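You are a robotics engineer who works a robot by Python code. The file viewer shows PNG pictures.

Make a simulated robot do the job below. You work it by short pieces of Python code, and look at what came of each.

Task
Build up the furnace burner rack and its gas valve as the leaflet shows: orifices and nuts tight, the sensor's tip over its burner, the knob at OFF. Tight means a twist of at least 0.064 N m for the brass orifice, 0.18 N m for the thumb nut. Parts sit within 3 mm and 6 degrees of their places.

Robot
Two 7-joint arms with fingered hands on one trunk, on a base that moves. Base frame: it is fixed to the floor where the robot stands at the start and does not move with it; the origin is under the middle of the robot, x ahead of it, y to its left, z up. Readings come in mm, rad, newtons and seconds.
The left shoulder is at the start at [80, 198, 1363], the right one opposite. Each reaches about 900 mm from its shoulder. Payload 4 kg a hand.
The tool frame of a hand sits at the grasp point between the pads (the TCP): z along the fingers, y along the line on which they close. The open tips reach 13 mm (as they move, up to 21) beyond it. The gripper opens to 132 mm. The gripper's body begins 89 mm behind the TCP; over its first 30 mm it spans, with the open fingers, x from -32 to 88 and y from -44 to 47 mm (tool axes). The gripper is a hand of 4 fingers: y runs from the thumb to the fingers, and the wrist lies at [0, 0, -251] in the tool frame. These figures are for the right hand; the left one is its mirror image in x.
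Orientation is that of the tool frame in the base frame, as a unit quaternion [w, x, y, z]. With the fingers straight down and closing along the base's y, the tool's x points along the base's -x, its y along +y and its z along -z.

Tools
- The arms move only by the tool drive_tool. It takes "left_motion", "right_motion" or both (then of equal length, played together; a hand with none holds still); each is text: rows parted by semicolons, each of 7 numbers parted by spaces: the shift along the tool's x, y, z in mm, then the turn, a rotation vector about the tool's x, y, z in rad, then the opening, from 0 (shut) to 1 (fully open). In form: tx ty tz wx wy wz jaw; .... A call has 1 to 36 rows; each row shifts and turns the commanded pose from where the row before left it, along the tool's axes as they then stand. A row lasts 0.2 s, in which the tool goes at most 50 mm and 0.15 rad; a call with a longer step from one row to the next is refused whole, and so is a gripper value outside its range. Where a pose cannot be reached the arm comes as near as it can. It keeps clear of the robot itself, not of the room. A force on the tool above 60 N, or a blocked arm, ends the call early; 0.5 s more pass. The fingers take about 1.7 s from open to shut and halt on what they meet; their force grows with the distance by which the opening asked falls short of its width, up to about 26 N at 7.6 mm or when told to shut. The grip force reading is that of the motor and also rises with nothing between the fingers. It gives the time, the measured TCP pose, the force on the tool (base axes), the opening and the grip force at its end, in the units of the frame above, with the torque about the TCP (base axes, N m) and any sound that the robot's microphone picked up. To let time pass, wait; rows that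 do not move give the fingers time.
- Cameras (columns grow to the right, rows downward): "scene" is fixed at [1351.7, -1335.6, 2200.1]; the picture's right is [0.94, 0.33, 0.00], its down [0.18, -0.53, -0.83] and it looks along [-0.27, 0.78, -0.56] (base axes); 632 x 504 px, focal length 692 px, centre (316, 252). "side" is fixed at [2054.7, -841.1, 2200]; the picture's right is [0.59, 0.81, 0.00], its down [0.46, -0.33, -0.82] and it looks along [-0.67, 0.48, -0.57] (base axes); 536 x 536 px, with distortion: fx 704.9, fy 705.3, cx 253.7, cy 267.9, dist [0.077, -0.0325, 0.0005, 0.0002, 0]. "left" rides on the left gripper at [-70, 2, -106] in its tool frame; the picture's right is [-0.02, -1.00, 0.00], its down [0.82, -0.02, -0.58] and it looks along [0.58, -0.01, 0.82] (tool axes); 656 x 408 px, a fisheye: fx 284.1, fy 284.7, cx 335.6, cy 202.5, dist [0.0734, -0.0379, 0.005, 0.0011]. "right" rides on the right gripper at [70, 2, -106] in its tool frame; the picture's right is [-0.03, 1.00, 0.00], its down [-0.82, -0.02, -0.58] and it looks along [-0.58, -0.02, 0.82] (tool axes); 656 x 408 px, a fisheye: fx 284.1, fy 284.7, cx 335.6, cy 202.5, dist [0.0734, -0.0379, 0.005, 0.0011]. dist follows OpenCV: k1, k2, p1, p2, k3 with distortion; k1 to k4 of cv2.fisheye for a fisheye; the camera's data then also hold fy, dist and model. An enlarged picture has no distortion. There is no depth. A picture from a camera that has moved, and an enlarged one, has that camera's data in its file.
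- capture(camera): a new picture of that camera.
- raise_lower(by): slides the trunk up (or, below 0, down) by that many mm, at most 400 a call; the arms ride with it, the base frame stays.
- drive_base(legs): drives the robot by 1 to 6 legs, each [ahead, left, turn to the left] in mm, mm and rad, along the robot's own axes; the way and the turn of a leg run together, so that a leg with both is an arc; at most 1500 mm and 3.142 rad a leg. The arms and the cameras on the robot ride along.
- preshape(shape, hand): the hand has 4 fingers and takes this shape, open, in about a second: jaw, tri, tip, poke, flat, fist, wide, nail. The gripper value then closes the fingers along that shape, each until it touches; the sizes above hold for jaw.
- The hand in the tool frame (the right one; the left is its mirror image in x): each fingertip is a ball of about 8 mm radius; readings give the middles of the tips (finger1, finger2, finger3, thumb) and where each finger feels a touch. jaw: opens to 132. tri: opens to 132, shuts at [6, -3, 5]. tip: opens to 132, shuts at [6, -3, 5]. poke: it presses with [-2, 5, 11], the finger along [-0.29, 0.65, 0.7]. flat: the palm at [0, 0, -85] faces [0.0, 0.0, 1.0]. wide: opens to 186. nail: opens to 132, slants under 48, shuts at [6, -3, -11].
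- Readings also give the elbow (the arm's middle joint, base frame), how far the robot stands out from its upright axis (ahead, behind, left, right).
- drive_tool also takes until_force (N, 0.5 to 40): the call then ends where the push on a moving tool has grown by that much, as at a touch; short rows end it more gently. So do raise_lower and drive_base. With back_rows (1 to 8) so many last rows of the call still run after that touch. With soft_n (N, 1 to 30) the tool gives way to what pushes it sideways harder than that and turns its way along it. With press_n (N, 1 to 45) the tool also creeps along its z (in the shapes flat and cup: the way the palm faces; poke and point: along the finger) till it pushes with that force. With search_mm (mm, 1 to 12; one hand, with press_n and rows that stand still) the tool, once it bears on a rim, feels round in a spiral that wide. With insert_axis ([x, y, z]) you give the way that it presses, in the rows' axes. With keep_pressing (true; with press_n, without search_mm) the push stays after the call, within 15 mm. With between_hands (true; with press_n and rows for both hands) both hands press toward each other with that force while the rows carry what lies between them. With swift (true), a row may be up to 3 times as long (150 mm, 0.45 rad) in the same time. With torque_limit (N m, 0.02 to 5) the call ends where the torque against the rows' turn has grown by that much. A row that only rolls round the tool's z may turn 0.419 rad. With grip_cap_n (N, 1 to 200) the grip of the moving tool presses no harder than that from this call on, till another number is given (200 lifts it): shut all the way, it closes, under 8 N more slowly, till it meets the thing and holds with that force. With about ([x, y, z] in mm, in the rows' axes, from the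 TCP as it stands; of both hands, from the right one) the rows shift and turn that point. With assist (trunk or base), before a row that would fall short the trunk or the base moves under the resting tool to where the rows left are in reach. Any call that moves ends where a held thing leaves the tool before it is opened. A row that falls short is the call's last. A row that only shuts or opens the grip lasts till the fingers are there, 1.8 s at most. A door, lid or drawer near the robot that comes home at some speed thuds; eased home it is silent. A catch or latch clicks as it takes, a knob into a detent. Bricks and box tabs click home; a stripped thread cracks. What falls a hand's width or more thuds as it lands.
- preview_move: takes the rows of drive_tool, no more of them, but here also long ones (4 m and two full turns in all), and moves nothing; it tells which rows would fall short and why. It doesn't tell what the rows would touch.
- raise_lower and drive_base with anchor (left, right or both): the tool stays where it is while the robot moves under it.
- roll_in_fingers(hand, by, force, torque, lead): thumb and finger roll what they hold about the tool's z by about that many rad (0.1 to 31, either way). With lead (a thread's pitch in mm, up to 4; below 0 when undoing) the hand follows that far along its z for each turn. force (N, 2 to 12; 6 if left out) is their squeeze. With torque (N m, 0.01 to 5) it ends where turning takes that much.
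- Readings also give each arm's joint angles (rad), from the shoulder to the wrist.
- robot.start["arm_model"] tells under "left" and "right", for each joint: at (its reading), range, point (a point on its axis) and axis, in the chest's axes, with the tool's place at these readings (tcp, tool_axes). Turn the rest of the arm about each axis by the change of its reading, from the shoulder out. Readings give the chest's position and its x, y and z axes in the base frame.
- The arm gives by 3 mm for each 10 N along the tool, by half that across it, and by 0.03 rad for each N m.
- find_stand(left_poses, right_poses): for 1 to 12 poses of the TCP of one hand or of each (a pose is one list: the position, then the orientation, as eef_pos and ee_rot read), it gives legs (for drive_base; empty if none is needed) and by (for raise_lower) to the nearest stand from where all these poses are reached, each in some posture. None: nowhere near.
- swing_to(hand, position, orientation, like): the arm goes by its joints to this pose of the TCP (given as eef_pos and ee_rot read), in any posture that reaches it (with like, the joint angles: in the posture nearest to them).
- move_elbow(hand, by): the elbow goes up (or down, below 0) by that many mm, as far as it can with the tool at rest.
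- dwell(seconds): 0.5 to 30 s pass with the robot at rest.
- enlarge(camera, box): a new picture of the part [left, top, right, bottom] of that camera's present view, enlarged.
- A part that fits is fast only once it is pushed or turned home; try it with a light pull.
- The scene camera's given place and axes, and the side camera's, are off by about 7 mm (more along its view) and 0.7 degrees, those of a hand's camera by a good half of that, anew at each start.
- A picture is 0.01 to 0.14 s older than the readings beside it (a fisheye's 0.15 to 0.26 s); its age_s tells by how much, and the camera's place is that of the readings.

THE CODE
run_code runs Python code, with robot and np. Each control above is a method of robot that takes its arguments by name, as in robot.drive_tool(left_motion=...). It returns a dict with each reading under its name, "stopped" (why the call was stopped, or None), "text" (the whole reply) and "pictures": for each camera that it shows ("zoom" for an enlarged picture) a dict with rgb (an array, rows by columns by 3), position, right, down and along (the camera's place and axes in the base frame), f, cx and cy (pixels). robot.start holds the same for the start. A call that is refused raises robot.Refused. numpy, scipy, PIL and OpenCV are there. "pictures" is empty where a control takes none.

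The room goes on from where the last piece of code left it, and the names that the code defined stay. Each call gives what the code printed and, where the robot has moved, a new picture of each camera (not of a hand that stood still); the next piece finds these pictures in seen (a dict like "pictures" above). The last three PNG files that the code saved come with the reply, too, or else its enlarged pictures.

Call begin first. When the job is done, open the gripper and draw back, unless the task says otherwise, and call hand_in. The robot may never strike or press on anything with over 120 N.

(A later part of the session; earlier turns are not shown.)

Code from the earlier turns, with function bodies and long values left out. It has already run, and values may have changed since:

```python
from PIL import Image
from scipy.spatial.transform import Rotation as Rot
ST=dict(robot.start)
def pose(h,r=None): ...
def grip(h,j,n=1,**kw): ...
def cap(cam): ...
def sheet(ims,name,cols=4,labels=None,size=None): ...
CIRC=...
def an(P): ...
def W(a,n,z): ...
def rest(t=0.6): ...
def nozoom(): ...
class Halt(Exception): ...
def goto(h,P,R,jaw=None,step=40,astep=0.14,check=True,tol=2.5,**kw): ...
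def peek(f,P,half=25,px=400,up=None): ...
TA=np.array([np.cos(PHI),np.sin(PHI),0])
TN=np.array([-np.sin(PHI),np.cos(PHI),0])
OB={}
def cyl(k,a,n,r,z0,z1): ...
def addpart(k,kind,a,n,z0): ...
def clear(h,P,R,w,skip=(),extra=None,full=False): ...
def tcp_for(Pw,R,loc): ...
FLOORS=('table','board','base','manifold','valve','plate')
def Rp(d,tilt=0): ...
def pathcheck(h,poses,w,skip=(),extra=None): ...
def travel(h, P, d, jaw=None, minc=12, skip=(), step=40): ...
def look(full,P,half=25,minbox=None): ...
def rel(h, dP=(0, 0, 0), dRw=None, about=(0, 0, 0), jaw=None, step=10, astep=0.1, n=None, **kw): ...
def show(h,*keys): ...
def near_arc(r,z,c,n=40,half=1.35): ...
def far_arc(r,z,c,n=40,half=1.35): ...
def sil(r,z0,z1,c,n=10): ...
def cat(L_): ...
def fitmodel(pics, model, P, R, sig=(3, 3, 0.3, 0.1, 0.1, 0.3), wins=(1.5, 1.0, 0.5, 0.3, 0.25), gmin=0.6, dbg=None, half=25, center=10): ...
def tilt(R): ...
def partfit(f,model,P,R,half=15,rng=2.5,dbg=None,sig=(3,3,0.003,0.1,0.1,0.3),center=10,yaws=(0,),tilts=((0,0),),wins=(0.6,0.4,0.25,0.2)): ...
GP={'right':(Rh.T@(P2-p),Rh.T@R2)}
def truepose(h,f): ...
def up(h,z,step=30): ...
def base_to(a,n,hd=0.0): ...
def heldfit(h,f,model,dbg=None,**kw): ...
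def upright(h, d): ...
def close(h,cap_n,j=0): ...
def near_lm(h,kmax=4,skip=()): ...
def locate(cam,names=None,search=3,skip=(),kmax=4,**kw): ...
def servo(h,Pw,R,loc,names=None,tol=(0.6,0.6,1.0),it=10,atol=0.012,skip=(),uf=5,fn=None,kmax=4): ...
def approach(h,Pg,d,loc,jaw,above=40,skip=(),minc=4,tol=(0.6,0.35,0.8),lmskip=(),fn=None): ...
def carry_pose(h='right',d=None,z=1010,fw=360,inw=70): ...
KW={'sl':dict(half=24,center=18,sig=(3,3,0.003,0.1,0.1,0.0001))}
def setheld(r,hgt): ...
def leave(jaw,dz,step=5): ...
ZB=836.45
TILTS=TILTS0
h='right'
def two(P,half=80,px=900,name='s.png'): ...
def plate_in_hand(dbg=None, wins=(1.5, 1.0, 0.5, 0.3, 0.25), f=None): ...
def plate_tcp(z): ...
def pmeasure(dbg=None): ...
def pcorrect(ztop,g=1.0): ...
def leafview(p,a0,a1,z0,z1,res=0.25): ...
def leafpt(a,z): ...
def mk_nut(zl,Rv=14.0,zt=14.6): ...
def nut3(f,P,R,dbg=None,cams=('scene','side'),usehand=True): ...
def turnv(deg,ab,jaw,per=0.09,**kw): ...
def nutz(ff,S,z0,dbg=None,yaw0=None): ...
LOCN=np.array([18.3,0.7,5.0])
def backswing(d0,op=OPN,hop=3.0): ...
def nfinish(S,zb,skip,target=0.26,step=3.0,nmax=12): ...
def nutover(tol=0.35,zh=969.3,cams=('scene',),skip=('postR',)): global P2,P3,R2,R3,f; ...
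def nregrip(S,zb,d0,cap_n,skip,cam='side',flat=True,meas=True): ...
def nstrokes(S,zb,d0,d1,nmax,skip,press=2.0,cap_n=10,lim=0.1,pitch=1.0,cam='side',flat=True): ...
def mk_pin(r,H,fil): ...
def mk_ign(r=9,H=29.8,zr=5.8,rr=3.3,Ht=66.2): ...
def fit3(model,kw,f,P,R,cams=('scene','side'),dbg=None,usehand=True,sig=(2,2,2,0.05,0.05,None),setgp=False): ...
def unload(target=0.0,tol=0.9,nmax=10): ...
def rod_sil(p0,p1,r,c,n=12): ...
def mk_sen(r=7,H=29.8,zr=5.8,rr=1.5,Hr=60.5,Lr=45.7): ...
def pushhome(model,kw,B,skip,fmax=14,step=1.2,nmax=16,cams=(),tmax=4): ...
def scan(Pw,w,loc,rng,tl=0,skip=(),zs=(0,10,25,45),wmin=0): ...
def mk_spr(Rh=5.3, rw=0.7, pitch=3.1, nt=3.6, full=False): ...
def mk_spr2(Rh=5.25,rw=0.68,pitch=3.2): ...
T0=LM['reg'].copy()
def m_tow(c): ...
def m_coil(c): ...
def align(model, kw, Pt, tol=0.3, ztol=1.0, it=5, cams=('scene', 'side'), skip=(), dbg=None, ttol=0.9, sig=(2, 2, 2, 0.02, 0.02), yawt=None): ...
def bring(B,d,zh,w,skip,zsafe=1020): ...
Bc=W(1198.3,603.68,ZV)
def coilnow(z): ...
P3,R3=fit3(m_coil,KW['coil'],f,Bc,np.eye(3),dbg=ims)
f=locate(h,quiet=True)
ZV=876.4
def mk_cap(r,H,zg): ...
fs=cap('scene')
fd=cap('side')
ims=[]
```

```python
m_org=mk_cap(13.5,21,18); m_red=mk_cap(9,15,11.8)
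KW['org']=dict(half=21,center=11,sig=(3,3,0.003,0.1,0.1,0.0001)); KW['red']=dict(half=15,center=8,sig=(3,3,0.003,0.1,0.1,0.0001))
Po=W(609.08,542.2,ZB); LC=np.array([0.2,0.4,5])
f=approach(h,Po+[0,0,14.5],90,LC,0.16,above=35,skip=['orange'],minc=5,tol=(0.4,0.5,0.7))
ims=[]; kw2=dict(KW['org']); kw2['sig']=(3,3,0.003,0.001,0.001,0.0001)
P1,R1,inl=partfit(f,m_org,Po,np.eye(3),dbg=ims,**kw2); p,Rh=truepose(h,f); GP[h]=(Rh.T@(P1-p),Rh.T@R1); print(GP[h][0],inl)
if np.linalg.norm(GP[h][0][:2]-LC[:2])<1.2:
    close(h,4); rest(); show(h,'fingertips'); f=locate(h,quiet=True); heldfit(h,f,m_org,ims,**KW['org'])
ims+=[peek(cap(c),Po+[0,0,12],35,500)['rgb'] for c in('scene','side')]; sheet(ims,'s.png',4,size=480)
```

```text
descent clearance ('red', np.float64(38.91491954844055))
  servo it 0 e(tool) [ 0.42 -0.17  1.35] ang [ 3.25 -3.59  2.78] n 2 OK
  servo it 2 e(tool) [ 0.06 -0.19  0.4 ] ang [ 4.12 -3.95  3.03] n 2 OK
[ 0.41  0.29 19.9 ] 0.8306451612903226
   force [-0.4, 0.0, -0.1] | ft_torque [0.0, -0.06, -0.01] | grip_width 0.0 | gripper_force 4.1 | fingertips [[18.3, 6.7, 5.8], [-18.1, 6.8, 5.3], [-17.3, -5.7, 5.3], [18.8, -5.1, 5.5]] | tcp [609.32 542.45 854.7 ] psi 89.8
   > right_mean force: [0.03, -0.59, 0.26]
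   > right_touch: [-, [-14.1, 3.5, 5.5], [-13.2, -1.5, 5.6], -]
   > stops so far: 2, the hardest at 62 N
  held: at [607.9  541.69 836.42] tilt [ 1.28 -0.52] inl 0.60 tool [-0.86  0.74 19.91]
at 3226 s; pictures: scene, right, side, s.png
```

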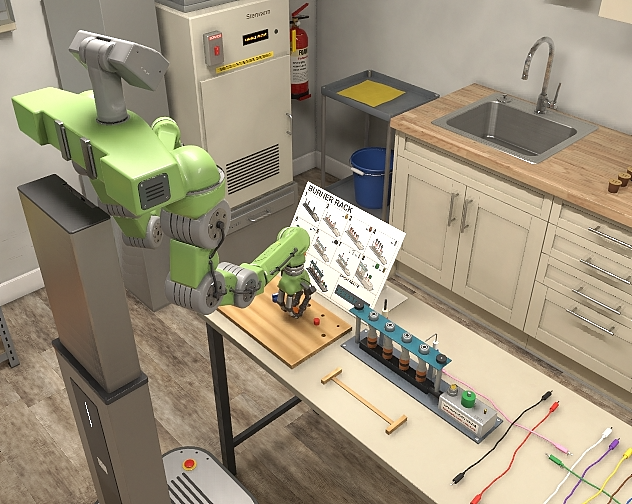

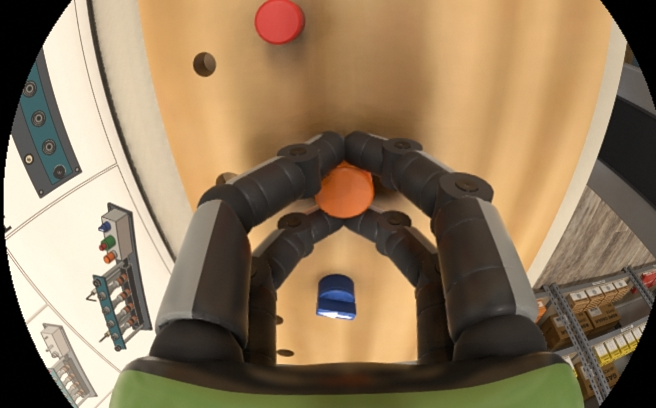

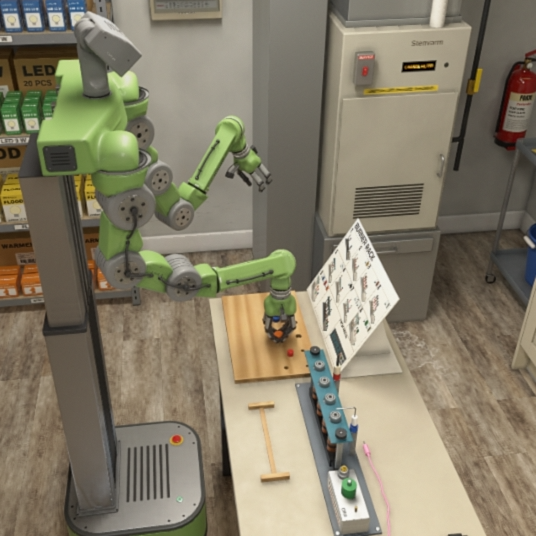

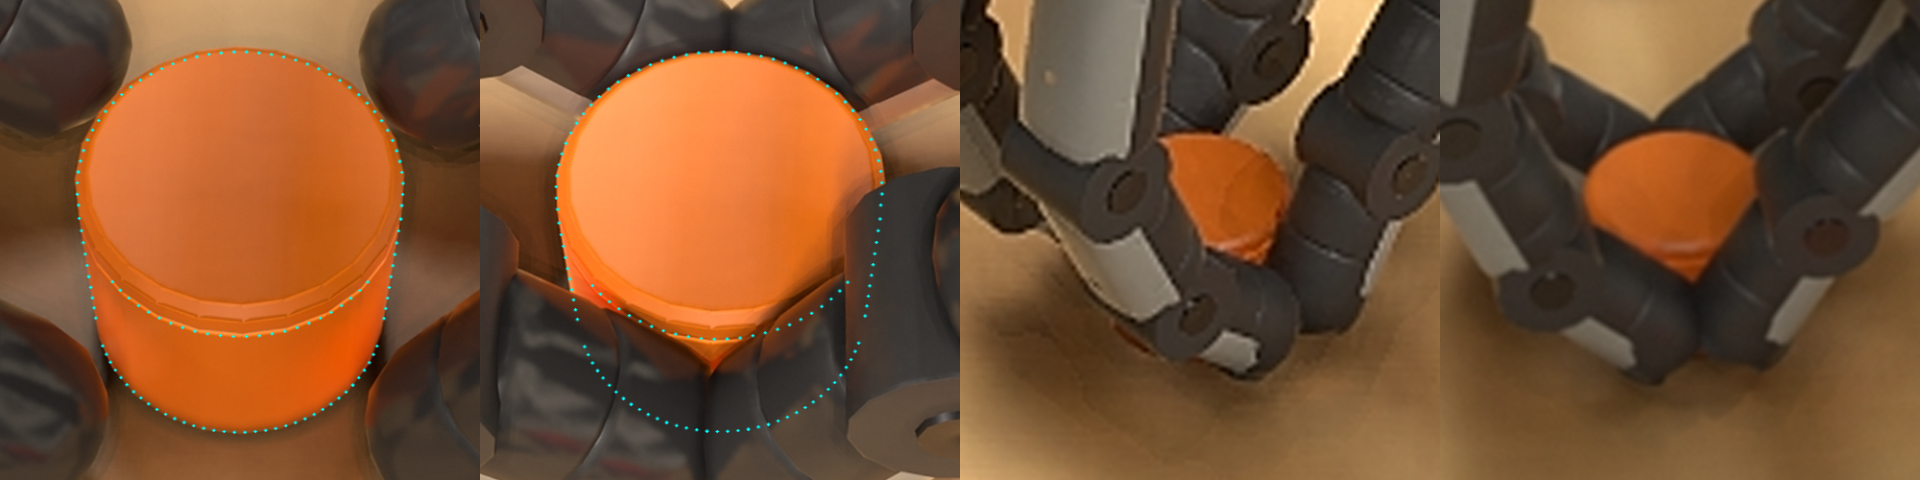

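```python
leave(0.16,40); rest()
f=locate(h,quiet=True); pics=[look(ff,Po+[0,0,11],25) for ff in(f,cap('scene'),cap('side'))]
Po,R_,inl=fitmodel(pics,m_org,Po,np.eye(3),sig=(2,2,0.02,0.002,0.002,0.0001),wins=(2,1.2,0.6,0.3,0.25),center=11); print(an(Po),inl); Po[2]=ZB
def Rpt(d,tl): return Rp(d)@Rot.from_rotvec([0,np.radians(tl),0]).as_matrix()
for tl in(-8,-10,-12,-14):
    R=Rpt(-90,tl)
    for nm,zc,w,loc_ in(('held',908.5,24,LOCN),('held idle',908.5,-4,LOCN),('open',908.5,36,LOCN),('push',907.4+8,-4,(18,0,5))):
        o=clear(h,tcp_for(W(1150.33,603.57,zc),R,loc_),R,max(w,0),skip=('reg','valve'),full=True); print(tl,nm,[(k,round(float(c),1)) for k,c in o[:4]])
nozoom()
```

```text
[608.93 541.63 836.43] 0.8333333333333334
-8 held [('coil', 2.7), ('stem', 9.6), ('topplate', 21.0), ('sen', 25.7)]
-8 held idle [('coil', 1.0), ('stem', 1.0), ('topplate', 18.0), ('sen', 25.7)]
-8 open [('coil', 6.2), ('stem', 14.9), ('topplate', 23.1), ('sen', 25.7)]
-8 push [('stem', 2.4), ('coil', 7.8), ('topplate', 17.5), ('nutR', 28.2)]
-10 held [('coil', 3.8), ('stem', 9.7), ('topplate', 19.9), ('sen', 21.3)]
-10 held idle [('stem', 1.2), ('coil', 2.2), ('topplate', 16.7), ('sen', 21.3)]
-10 open [('coil', 7.1), ('stem', 15.0), ('sen', 21.3), ('topplate', 21.8)]
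-10 push [('stem', 3.1), ('coil', 9.1), ('topplate', 16.2), ('sen', 26.2)]
-12 held [('coil', 5.0), ('stem', 9.9), ('sen', 16.9), ('topplate', 18.8)]
-12 held idle [('stem', 1.4), ('coil', 3.4), ('topplate', 15.4), ('sen', 16.9)]
-12 open [('coil', 8.1), ('stem', 15.1), ('sen', 16.9), ('topplate', 20.3)]
-12 push [('stem', 3.9), ('coil', 10.3), ('topplate', 15.0), ('sen', 21.9)]
-14 held [('coil', 6.1), ('stem', 10.0), ('sen', 12.5), ('topplate', 17.2)]
-14 held idle [('stem', 1.7), ('coil', 4.7), ('sen', 12.5), ('topplate', 14.0)]
-14 open [('coil', 9.0), ('sen', 12.5), ('stem', 15.2), ('topplate', 18.9)]
-14 push [('stem', 4.8), ('coil', 11.5), ('topplate', 13.7), ('sen', 17.6)]
at 3230 s; pictures: scene, right, side, n.png
```

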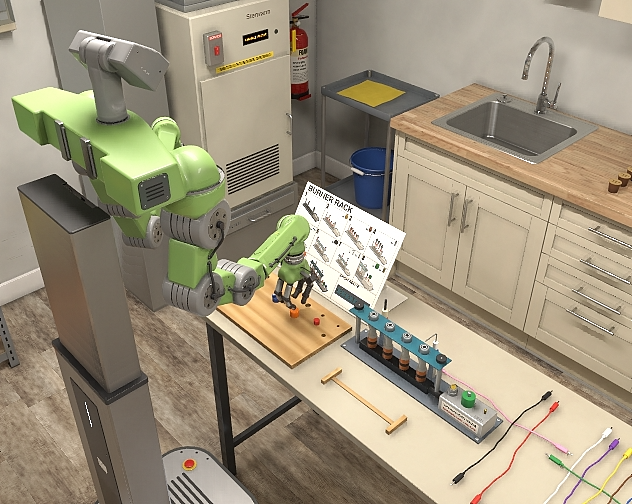

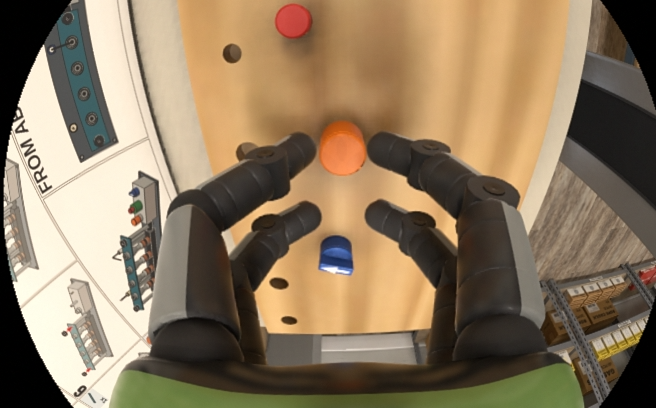

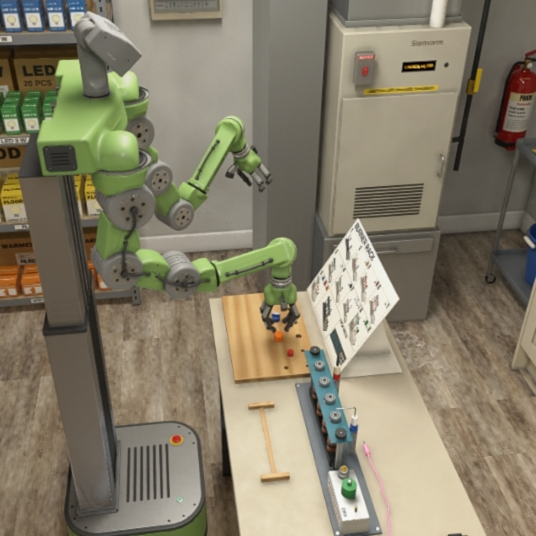

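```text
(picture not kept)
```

```python
TL=-13; R=Rpt(90,TL); loc=np.array([18.3,0.2,5]); Pg=Po+[0,0,17.2]
print(pathcheck(h,[(tcp_for(Pg+[0,0,z],R,loc),R) for z in range(0,50,5)],38,FLOORS+('orange',)))
grip(h,0.28); goto(h,tcp_for(Pg+[0,0,35],R,loc),R,step=10,astep=0.06)
f=servo(h,Pg+[0,0,35],R,loc,tol=(1,1,2)); r=rel(h,[0,0,-33],step=5,until_force=3)
if r['stopped']: raise Halt('touch')
f=servo(h,Pg,R,loc,tol=(0.5,0.4,0.6))
ims=[]; P1,R1,inl=partfit(f,m_org,Po,np.eye(3),dbg=ims,**kw2); p,Rh=truepose(h,f); GP[h]=(Rh.T@(P1-p),Rh.T@R1); ax=GP[h][0]+GP[h][1][:,2]*17.2; print(GP[h][0],ax,inl)
if np.linalg.norm(ax[:2]-loc[:2])>1.2: raise Halt('off centre')
close(h,5); close(h,10); show(h,'fingertips'); OB.pop('orange')
r=rel(h,[0,0,40],step=4,until_force=5); rest()
f=locate(h,quiet=True); P2,R2,inl=heldfit(h,f,m_org,ims,tilts=TILTS,**KW['org']); P3,R3=fit3(m_org,KW['org'],f,P2,R2,dbg=ims,setgp=True)
sheet(ims,'s.png',5,size=380)
```

```text
('knob', np.float64(37.9226655824562))
  servo it 1 e(tool) [ 0.42  0.2  -0.31] ang [ 0.54  1.36 -2.37] n 2 OK
  servo it 2 e(tool) [-0.4   0.13  0.26] ang [-1.5   3.57 -3.47] n 1 OK
[21.78  0.51 22.02] [17.97  0.48  5.24] 0.8225806451612904
   force [-0.6, -0.1, 0.0] | ft_torque [0.01, 0.04, 0.01] | grip_width 15.6 | gripper_force 9.8 | fingertips [[17.9, 19.1, 4.6], [-17.5, 4.8, 3.4], [-18.4, -4.6, 3.8], [18.9, -19.2, 5.0]] | tcp [593.34 542.43 861.6 ] psi 90.1
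   > right_mean force: [-0.14, -0.08, -0.09]
   > right_touch: [[18.8, 12.3, 4.5], -, -, [17.6, -12.9, 5.1]]
   > stops so far: 2, the hardest at 62 N
  held: at [607.4  542.06 875.99] tilt [-4.92 -0.31] inl 0.76 tool [21.68  0.1  22.  ]
  fit3 [608.24 542.14 877.44] [-4.63 -0.18] inl 0.53 tool [22.18  0.02 20.4 ]
at 3244 s; pictures: scene, right, side, s.png
```

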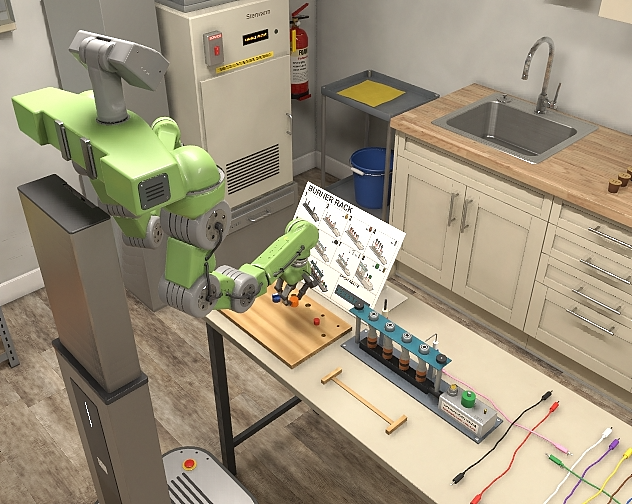

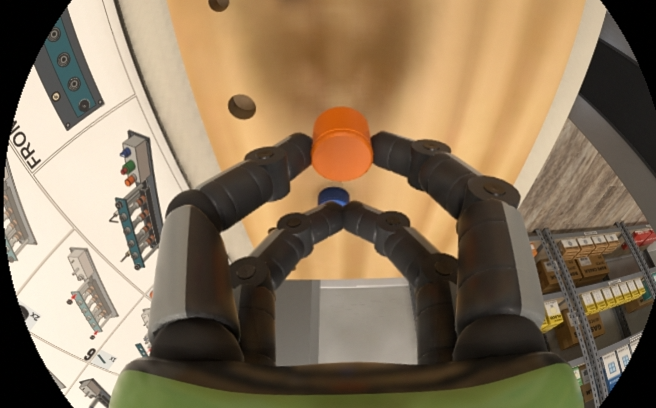

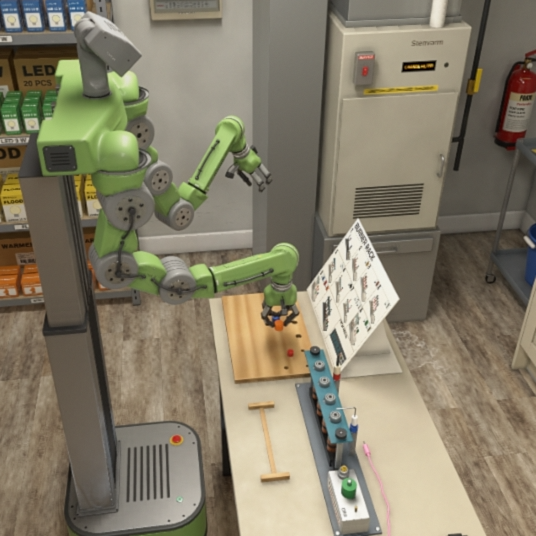

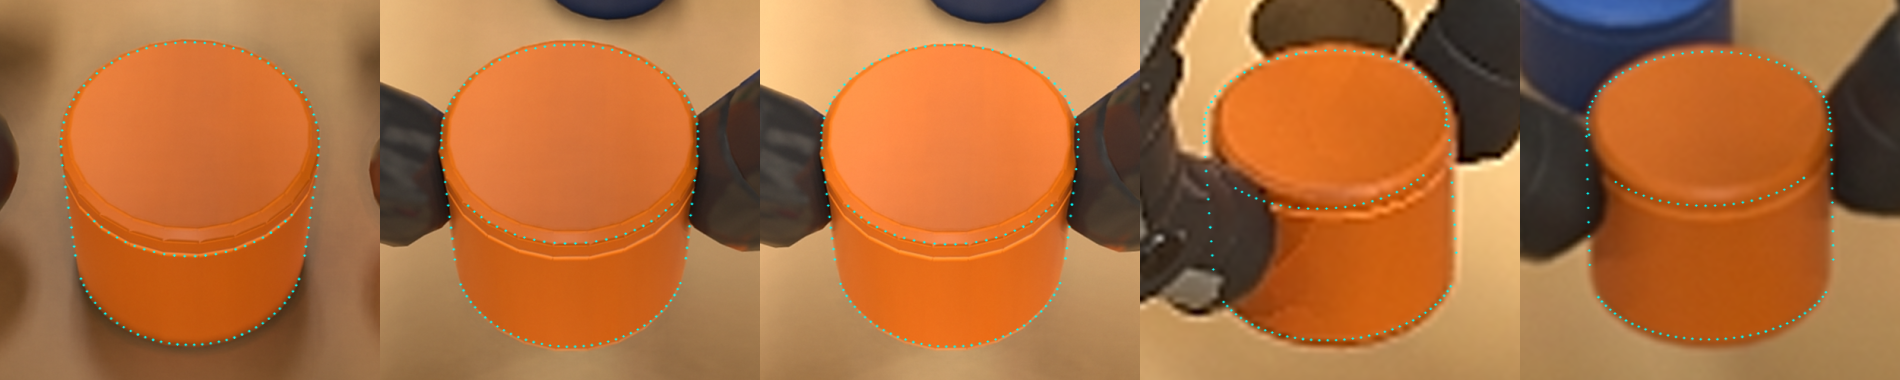

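```python
def mk_cap(r,H,zg):
    def m(c):
        return cat([far_arc(r-0.15,H-0.5,c,44,1.75),near_arc(r,0.3,c,36,1.2),sil(r,1,H-2,c,10),near_arc(r-0.3,zg,c,24,0.9),near_arc(r-1.0,H,c,24,1.0)])
    return m
m_org=mk_cap(13.5,21,18); m_red=mk_cap(9,15,11.8)
p,Rh=truepose(h,f); R0_=Rpt(90,TL).T; ims=[]
GP[h]=(np.array([21.7,0.1,21.6]),R0_)
P3,R3=fit3(m_org,KW['org'],f,p+Rh@GP[h][0],Rh@GP[h][1],dbg=ims,setgp=True,sig=(1,1,1,0.03,0.03))
KW['org']=dict(half=21,center=11,sig=(3,3,0.003,0.02,0.02,0.0001),rng=1.5)
P2,R2,inl=heldfit(h,f,m_org,ims,**KW['org'])
sheet(ims,'s.png',4,size=480)
```

```text
fit3 [607.52 542.13 877.71] [ 2.67 -1.01] inl 0.74 tool [21.42  0.02 20.3 ]
  held: at [607.53 542.16 877.71] tilt [ 2.63 -1.25] inl 0.68 tool [21.43 -0.   20.29]
at 3244 s; pictures: s.png
```

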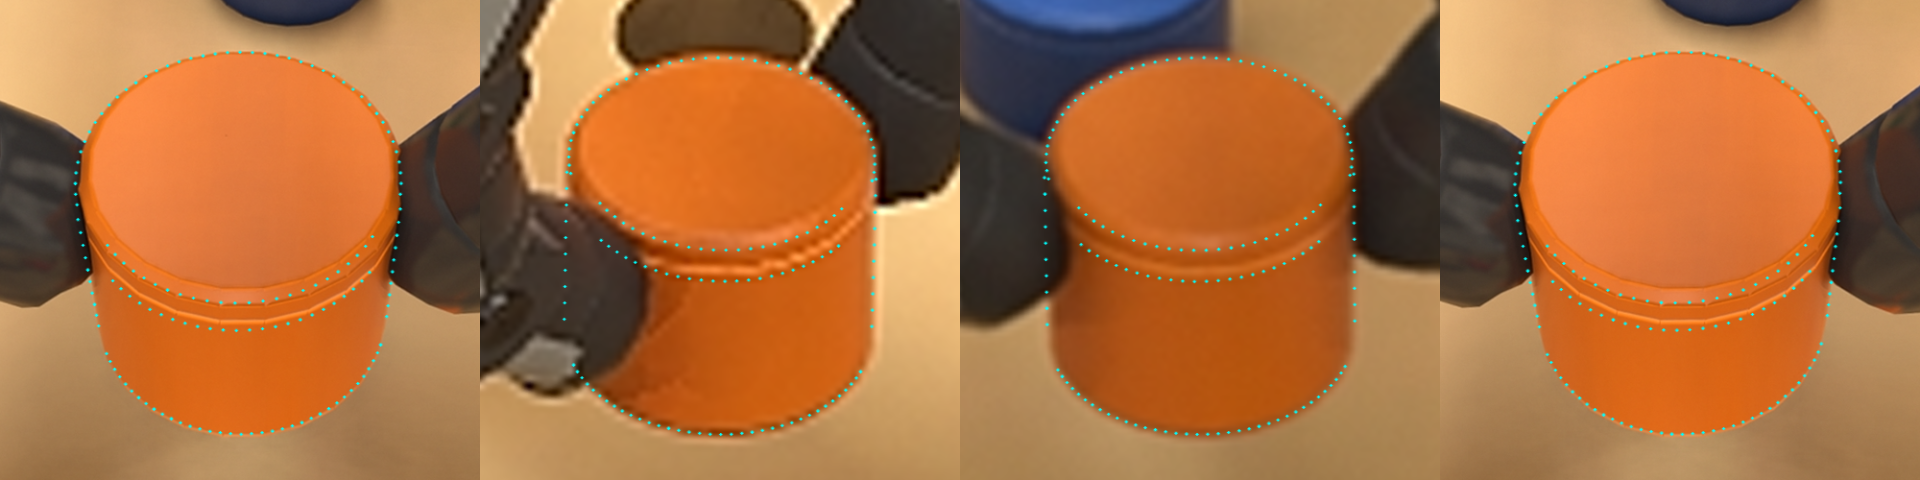

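```python
def mk_cap(r,H,zg):
    def m(c):
        return cat([far_arc(r-0.1,H-0.6,c,44,1.75),near_arc(r,0.3,c,36,1.2),sil(r,1,H-2,c,10),near_arc(r-0.3,zg,c,24,0.9)])
    return m
m_org=mk_cap(13.5,21,18); m_red=mk_cap(9,15,11.8); ims=[]
z=look(f,p+Rh@np.array([21.7,0.1,10]),26); res=[]
for zz in(20.0,20.5,21,21.5):
    P0=p+Rh@np.array([21.7+(22-zz)*0.42,0.05,zz]); P_,R_,inl=fitmodel([z],m_org,P0,Rh@R0_,sig=(1,1,0.5,0.01,0.01,0.0001),wins=(0.4,0.3,0.2),center=11); res.append((inl,P_,R_)); print(zz,Rh.T@(P_-p),tilt(R_),inl)
_,P_,R_=max(res,key=lambda t:t[0])
pics=[look(ff,P_+[0,0,11],26) for ff in(f,cap('scene'),cap('side'))]
P3,R3,inl=fitmodel(pics,m_org,P_,R_,sig=(1,1,1,0.01,0.01,0.0001),wins=(0.4,0.3,0.25),center=11,half=21,dbg=ims); print(Rh.T@(P3-p),tilt(R3),inl)
GP[h]=(Rh.T@(P_-p),Rh.T@R_); KW['org']=dict(half=21,center=11,sig=(3,3,0.003,0.02,0.02,0.0001),rng=2.5,wins=(0.4,0.3,0.2))
sheet(ims,'s.png',3)
```

```text
20.0 [21.69  0.08 20.19] [ 0.79 -0.08] 0.8629032258064516
20.5 [21.68  0.08 20.23] [ 0.79 -0.06] 0.8629032258064516
21 [21.64  0.09 20.32] [ 0.78 -0.07] 0.8629032258064516
21.5 [21.46  0.09 21.17] [ 0.48 -0.24] 0.782258064516129
[21.54  0.09 20.4 ] [ 1.06 -0.23] 0.7473118279569892
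at 3244 s; pictures: s.png
```

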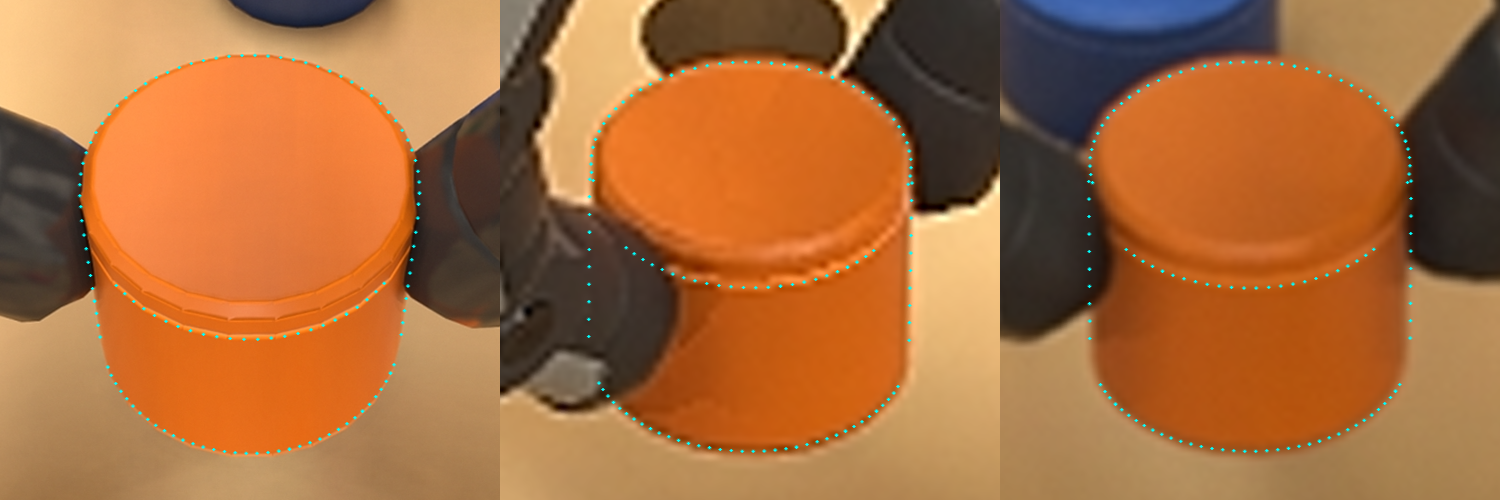

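```python
import inspect
h='right'
setheld(13.5,21)
up(h,1045,step=15)
p,R=pose(h)
rel(h,[0,0,0],Rp(90)@R.T,step=10,astep=0.05)
rest(); show(h)
travel(h,carry_pose(z=1045),0)
show(h); print(ST['right_joint angles'])
```

```text
force [0.7, 1.1, -0.5] | ft_torque [-0.01, 0.01, 0.01] | grip_width 15.6 | gripper_force 10.3 | tcp [ 593.4   542.11 1045.6 ] psi 90.1
   > right_mean force: [0.13, 0.43, 0.01]
   > right_touch: [[19.2, 13.0, 3.8], -, -, [17.1, -13.4, 5.0]]
   > stops so far: 2, the hardest at 62 N
   force [0.9, 0.0, 0.6] | ft_torque [0.01, 0.0, 0.01] | grip_width 15.5 | gripper_force 9.7 | tcp [ 683.16  431.87 1043.  ] psi -0.3
   > right_touch: [[18.6, 13.2, 3.3], -, -, [17.6, -12.6, 4.4]]
   > right joints allow a turn about the tool's z of: [2.443, -3.665]
   > stops so far: 2, the hardest at 62 N
[-0.243, -0.838, 1.452, 1.426, 1.923, 2.782, 0.597]
at 3252 s; pictures: scene, right, side
```

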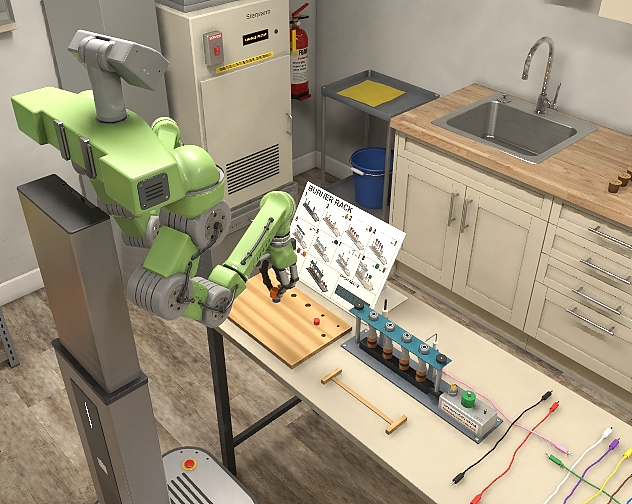

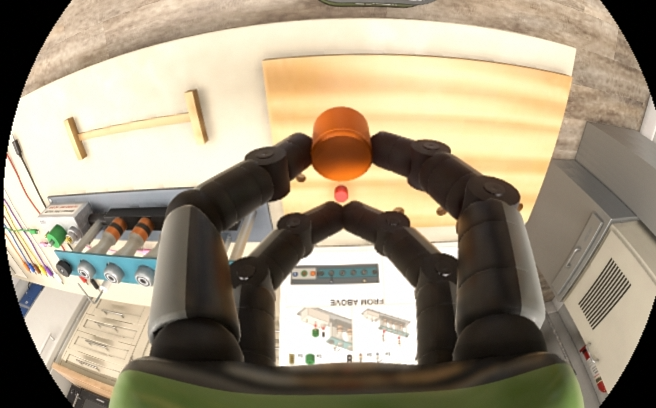

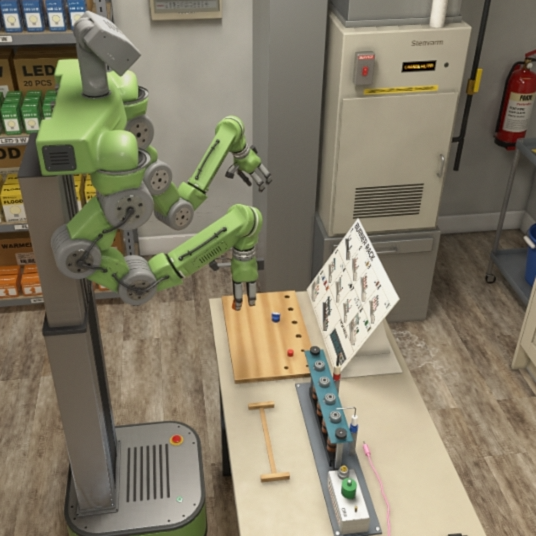

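```python
base_to(720,65); base_to(1050,135)
show(h)
z=robot.enlarge(camera='scene',box=[290,180,410,310]); Image.fromarray(z['pictures']['zoom']['rgb']).save('leaf.png')
z=robot.enlarge(camera='scene',box=[345,250,395,305]); Image.fromarray(z['pictures']['zoom']['rgb']).save('leaf2.png')
```

```text
base [722.08  64.87   0.  ] 0.001 None
  base [1043.56  140.11    0.  ] 0.005 None
   force [0.6, 0.2, 0.6] | ft_torque [0.02, 0.04, 0.02] | grip_width 15.5 | gripper_force 10.2 | tcp [1171.28  504.87 1044.3 ] psi 0.3
   > right_touch: [[18.9, 13.1, 3.4], -, -, [18.1, -13.0, 5.3]]
   > stops so far: 2, the hardest at 62 N
at 3256 s; pictures: scene, right, left, side, leaf.png, leaf2.png
```

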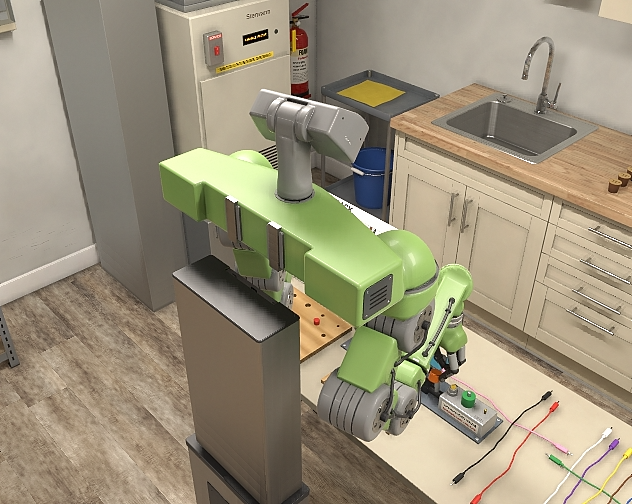

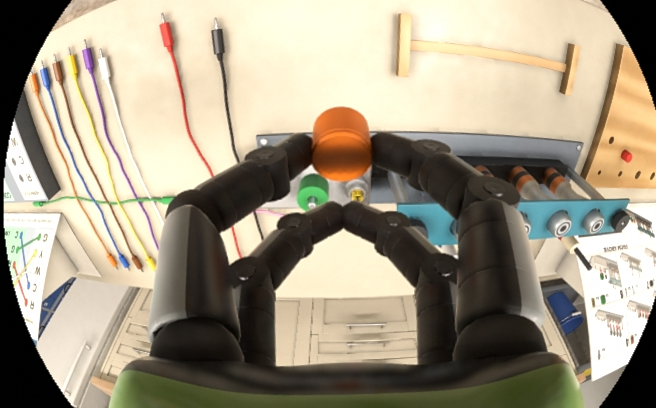

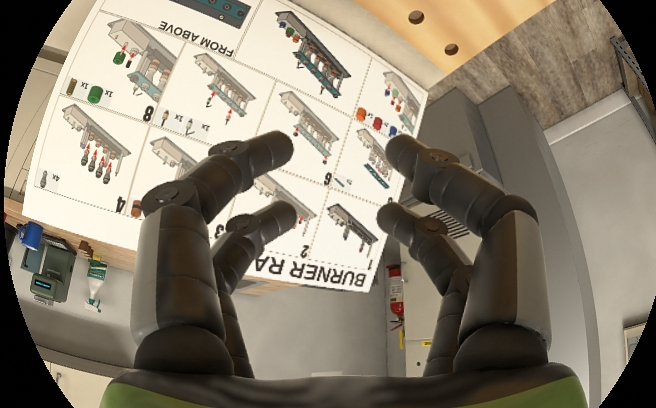

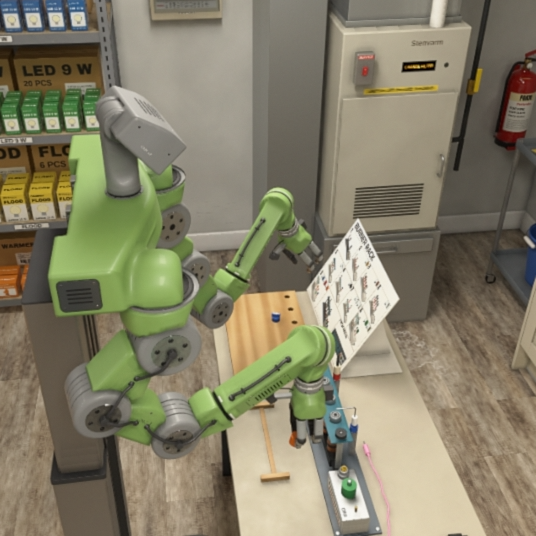

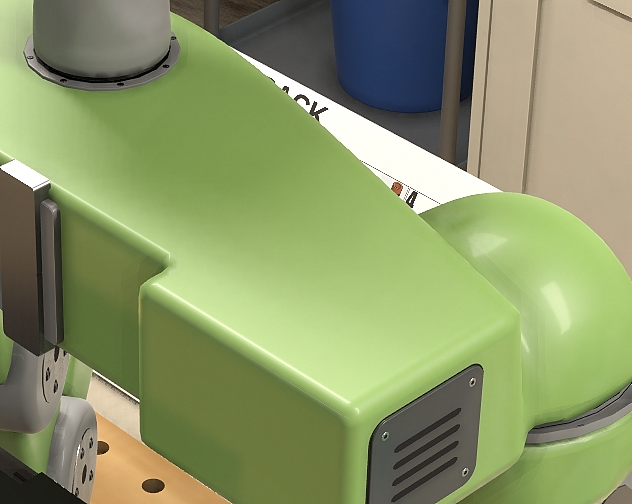

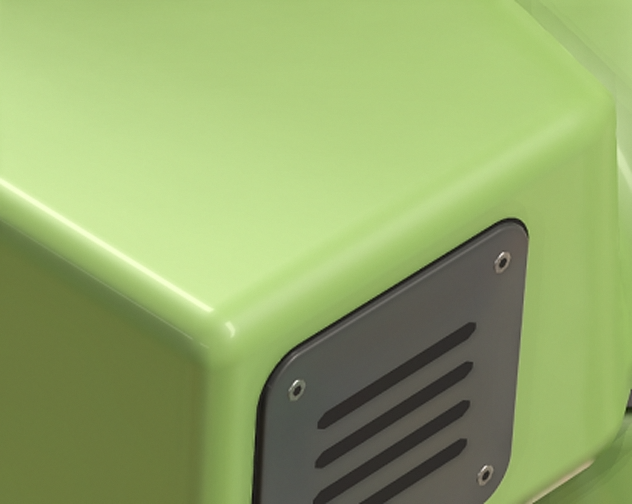

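```python
z=robot.enlarge(camera='left',box=[335,45,445,150]); Image.fromarray(z['pictures']['zoom']['rgb'][::-1,::-1]).save('leaf.png')
z=robot.enlarge(camera='left',box=[250,0,380,105]); Image.fromarray(z['pictures']['zoom']['rgb'][::-1,::-1]).save('leaf2.png')
z=robot.enlarge(camera='left',box=[150,0,270,70]); Image.fromarray(z['pictures']['zoom']['rgb'][::-1,::-1]).save('leaf3.png')
print(KW['org'],KW['red']); print(an(T0), OB.keys()); print(GP[h][0], CIRC.keys(), FLOORS)
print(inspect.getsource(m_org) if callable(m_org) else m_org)
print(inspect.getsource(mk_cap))
```

```text
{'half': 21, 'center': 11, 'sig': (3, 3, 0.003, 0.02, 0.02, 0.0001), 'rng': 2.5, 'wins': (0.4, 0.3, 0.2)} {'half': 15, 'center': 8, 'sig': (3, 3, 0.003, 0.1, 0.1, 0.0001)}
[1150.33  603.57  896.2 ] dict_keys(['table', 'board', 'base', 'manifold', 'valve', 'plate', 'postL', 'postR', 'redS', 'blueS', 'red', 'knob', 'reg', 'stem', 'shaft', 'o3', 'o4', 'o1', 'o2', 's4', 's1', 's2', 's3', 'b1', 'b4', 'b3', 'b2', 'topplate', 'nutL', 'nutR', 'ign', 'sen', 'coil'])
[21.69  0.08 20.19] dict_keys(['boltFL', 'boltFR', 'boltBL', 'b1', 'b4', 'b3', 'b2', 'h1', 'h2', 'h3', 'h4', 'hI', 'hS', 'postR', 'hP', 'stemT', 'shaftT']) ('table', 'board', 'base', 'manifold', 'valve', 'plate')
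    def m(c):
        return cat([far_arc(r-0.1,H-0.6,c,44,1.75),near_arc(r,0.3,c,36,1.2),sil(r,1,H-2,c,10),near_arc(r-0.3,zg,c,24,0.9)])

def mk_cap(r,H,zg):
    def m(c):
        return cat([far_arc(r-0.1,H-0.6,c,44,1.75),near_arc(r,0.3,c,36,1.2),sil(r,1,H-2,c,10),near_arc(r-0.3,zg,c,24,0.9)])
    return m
at 3256 s; pictures: leaf.png, leaf2.png, leaf3.png
```

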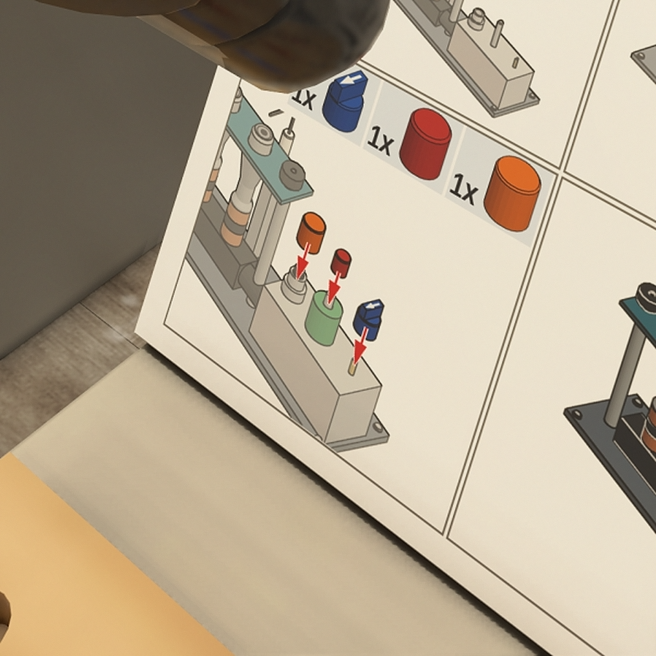

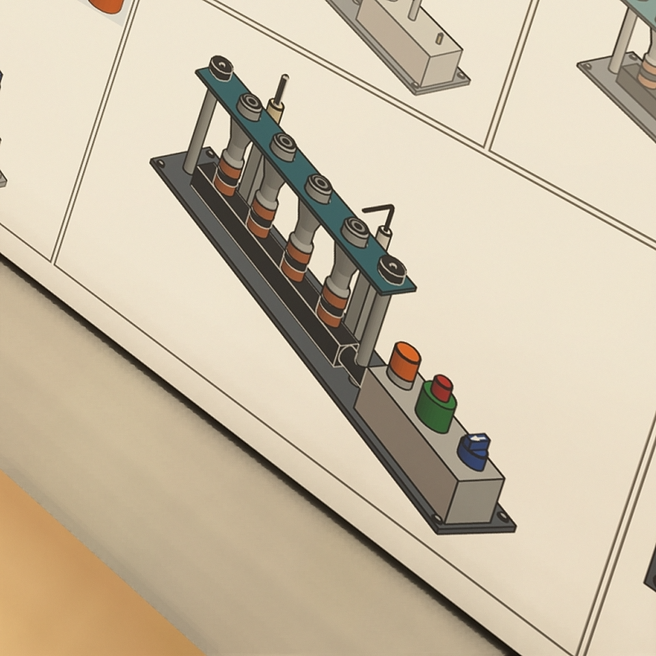

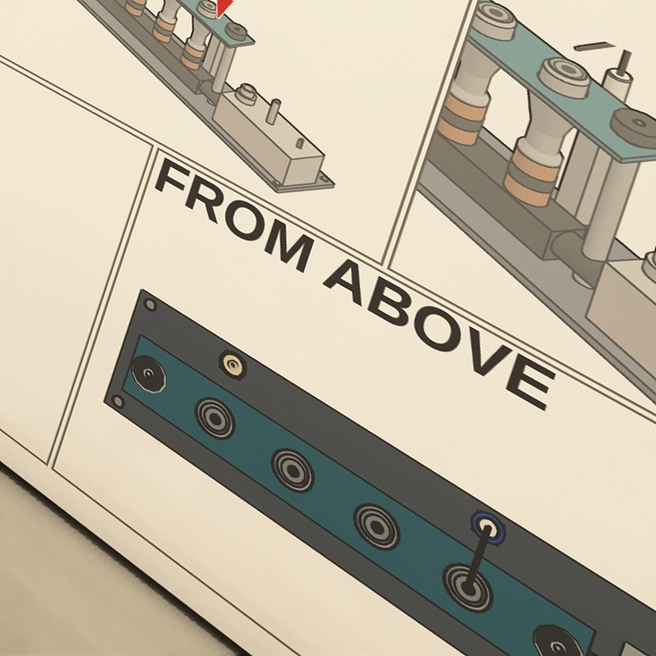

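```python
Bo=np.r_[T0[:2],886.4]
g=GP[h][0]; d=-90
travel(h,tcp_for(np.r_[Bo[:2],1020],Rp(d),g),d,minc=8)
R=upright(h,d); print('lean',tilt(-R))
for z in [886.4,889,892,896,900,905,910,920,940,960,980,1000,1020]:
    print(z,[(k,round(v,1)) for k,v in clear(h,tcp_for(np.r_[Bo[:2],z],R,g),R,15.5,FLOORS,full=True)[:4]])
show(h); print(ST['right_joint angles'])
```

```text
lean [-11.85   0.04]
886.4 [('coil', np.float64(-2.3)), ('reg', np.float64(0.2)), ('stem', np.float64(6.8)), ('sen', np.float64(13.0))]
889 [('coil', np.float64(0.0)), ('reg', np.float64(1.2)), ('stem', np.float64(6.8)), ('sen', np.float64(14.6))]
892 [('reg', np.float64(1.6)), ('coil', np.float64(2.9)), ('stem', np.float64(6.8)), ('sen', np.float64(16.6))]
896 [('reg', np.float64(3.4)), ('coil', np.float64(6.8)), ('stem', np.float64(7.1)), ('topplate', np.float64(17.2))]
900 [('reg', np.float64(6.2)), ('stem', np.float64(8.2)), ('coil', np.float64(10.7)), ('topplate', np.float64(17.2))]
905 [('reg', np.float64(10.3)), ('stem', np.float64(10.9)), ('coil', np.float64(15.7)), ('topplate', np.float64(17.2))]
910 [('stem', np.float64(14.3)), ('reg', np.float64(14.7)), ('topplate', np.float64(17.4)), ('coil', np.float64(20.6))]
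920 [('topplate', np.float64(18.5)), ('stem', np.float64(22.5)), ('reg', np.float64(24.1)), ('nutR', np.float64(27.6))]
940 [('topplate', np.float64(23.3)), ('nutR', np.float64(27.5)), ('postR', np.float64(34.9)), ('stem', np.float64(41.0))]
960 [('nutR', np.float64(28.9)), ('topplate', np.float64(31.0)), ('postR', np.float64(39.1)), ('stem', np.float64(60.3))]
980 [('nutR', np.float64(37.9)), ('topplate', np.float64(45.2)), ('postR', np.float64(46.5)), ('stem', np.float64(79.9))]
1000 [('nutR', np.float64(52.4)), ('postR', np.float64(59.2)), ('topplate', np.float64(62.2)), ('b4', np.float64(95.0))]
1020 [('nutR', np.float64(69.4)), ('postR', np.float64(74.8)), ('topplate', np.float64(80.5)), ('sen', np.float64(103.6))]
   force [0.0, 0.1, -0.2] | ft_torque [0.02, -0.02, 0.04] | grip_width 15.5 | gripper_force 10.3 | tcp [1170.69  602.55 1041.1 ] psi -89.9
   > right_touch: [[19.0, 13.7, 4.2], -, -, [17.9, -13.1, 5.4]]
   > right joints allow a turn about the tool's z of: [0.873, -5.411]
   > stops so far: 2, the hardest at 62 N
[-0.176, -0.41, 1.375, 1.028, 2.051, 2.637, 2.231]
at 3259 s; pictures: scene, right, side
```

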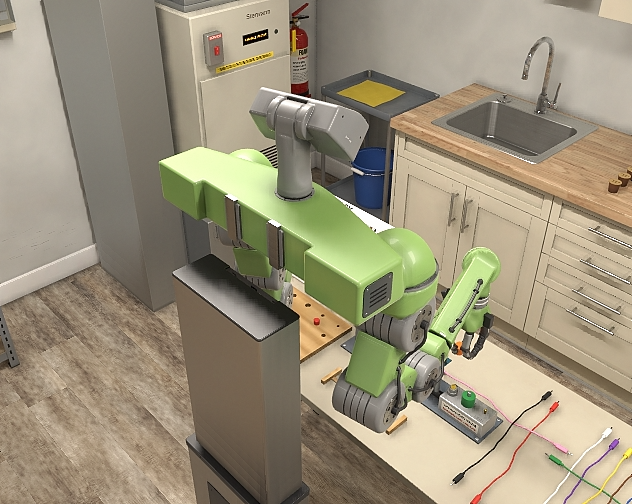

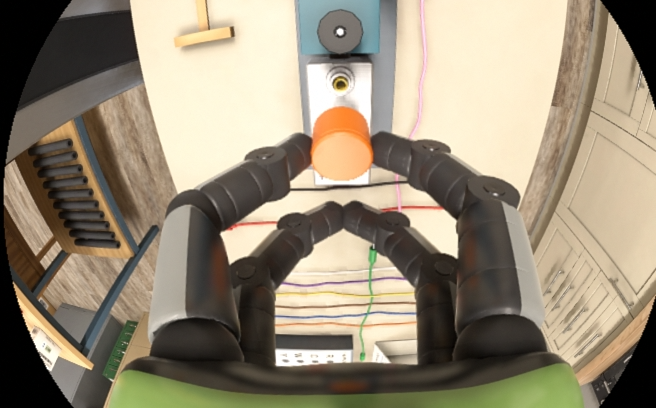

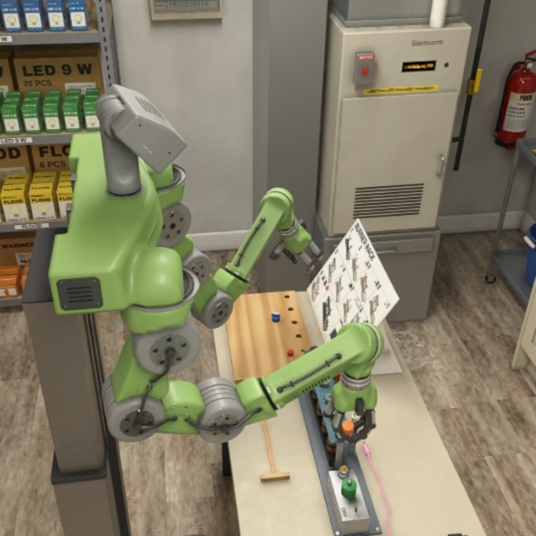

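```python
R=upright(h,-90); g=GP[h][0]
f=servo(h,np.r_[Bo[:2],1015],R,g,tol=(1.5,1.5,3),it=3)
ims=[]; heldfit(h,f,m_org,ims,**KW['org'])
r=rel(h,[0,0,928-1015],step=7,until_force=2.5)
rest(); f=locate(h,quiet=True); heldfit(h,f,m_org,ims,**KW['org']); show(h); print(f['n'],near_lm(h))
sheet(ims,'d.png',2)
two(T0+[0,0,15],45)
```

```text
servo it 3 e(tool) [-0.67  1.31  0.33] ang [ 8.06 -6.23 -0.06] n 0 OK
  held: at [1149.24  602.12 1015.2 ] tilt [ 1.65 -0.08] inl 0.78 tool [22.05 -0.05 20.11]
  held: at [1150.15  603.66  928.12] tilt [ 1.61 -0.53] inl 0.80 tool [21.99 -0.04 20.12]
   force [-0.3, 0.3, -0.4] | ft_torque [0.01, 0.01, 0.03] | grip_width 14.4 | gripper_force 10.1 | tcp [1168.74  605.47  950.1 ] psi -89.8
   > right_mean force: [0.09, 0.19, -0.12]
   > right_touch: [[19.4, 13.4, 3.8], -, -, [18.3, -13.8, 4.6]]
   > stops so far: 2, the hardest at 62 N
2 ['postR', 'stemT', 'shaftT']
at 3268 s; pictures: scene, right, side, d.png, s.png
```

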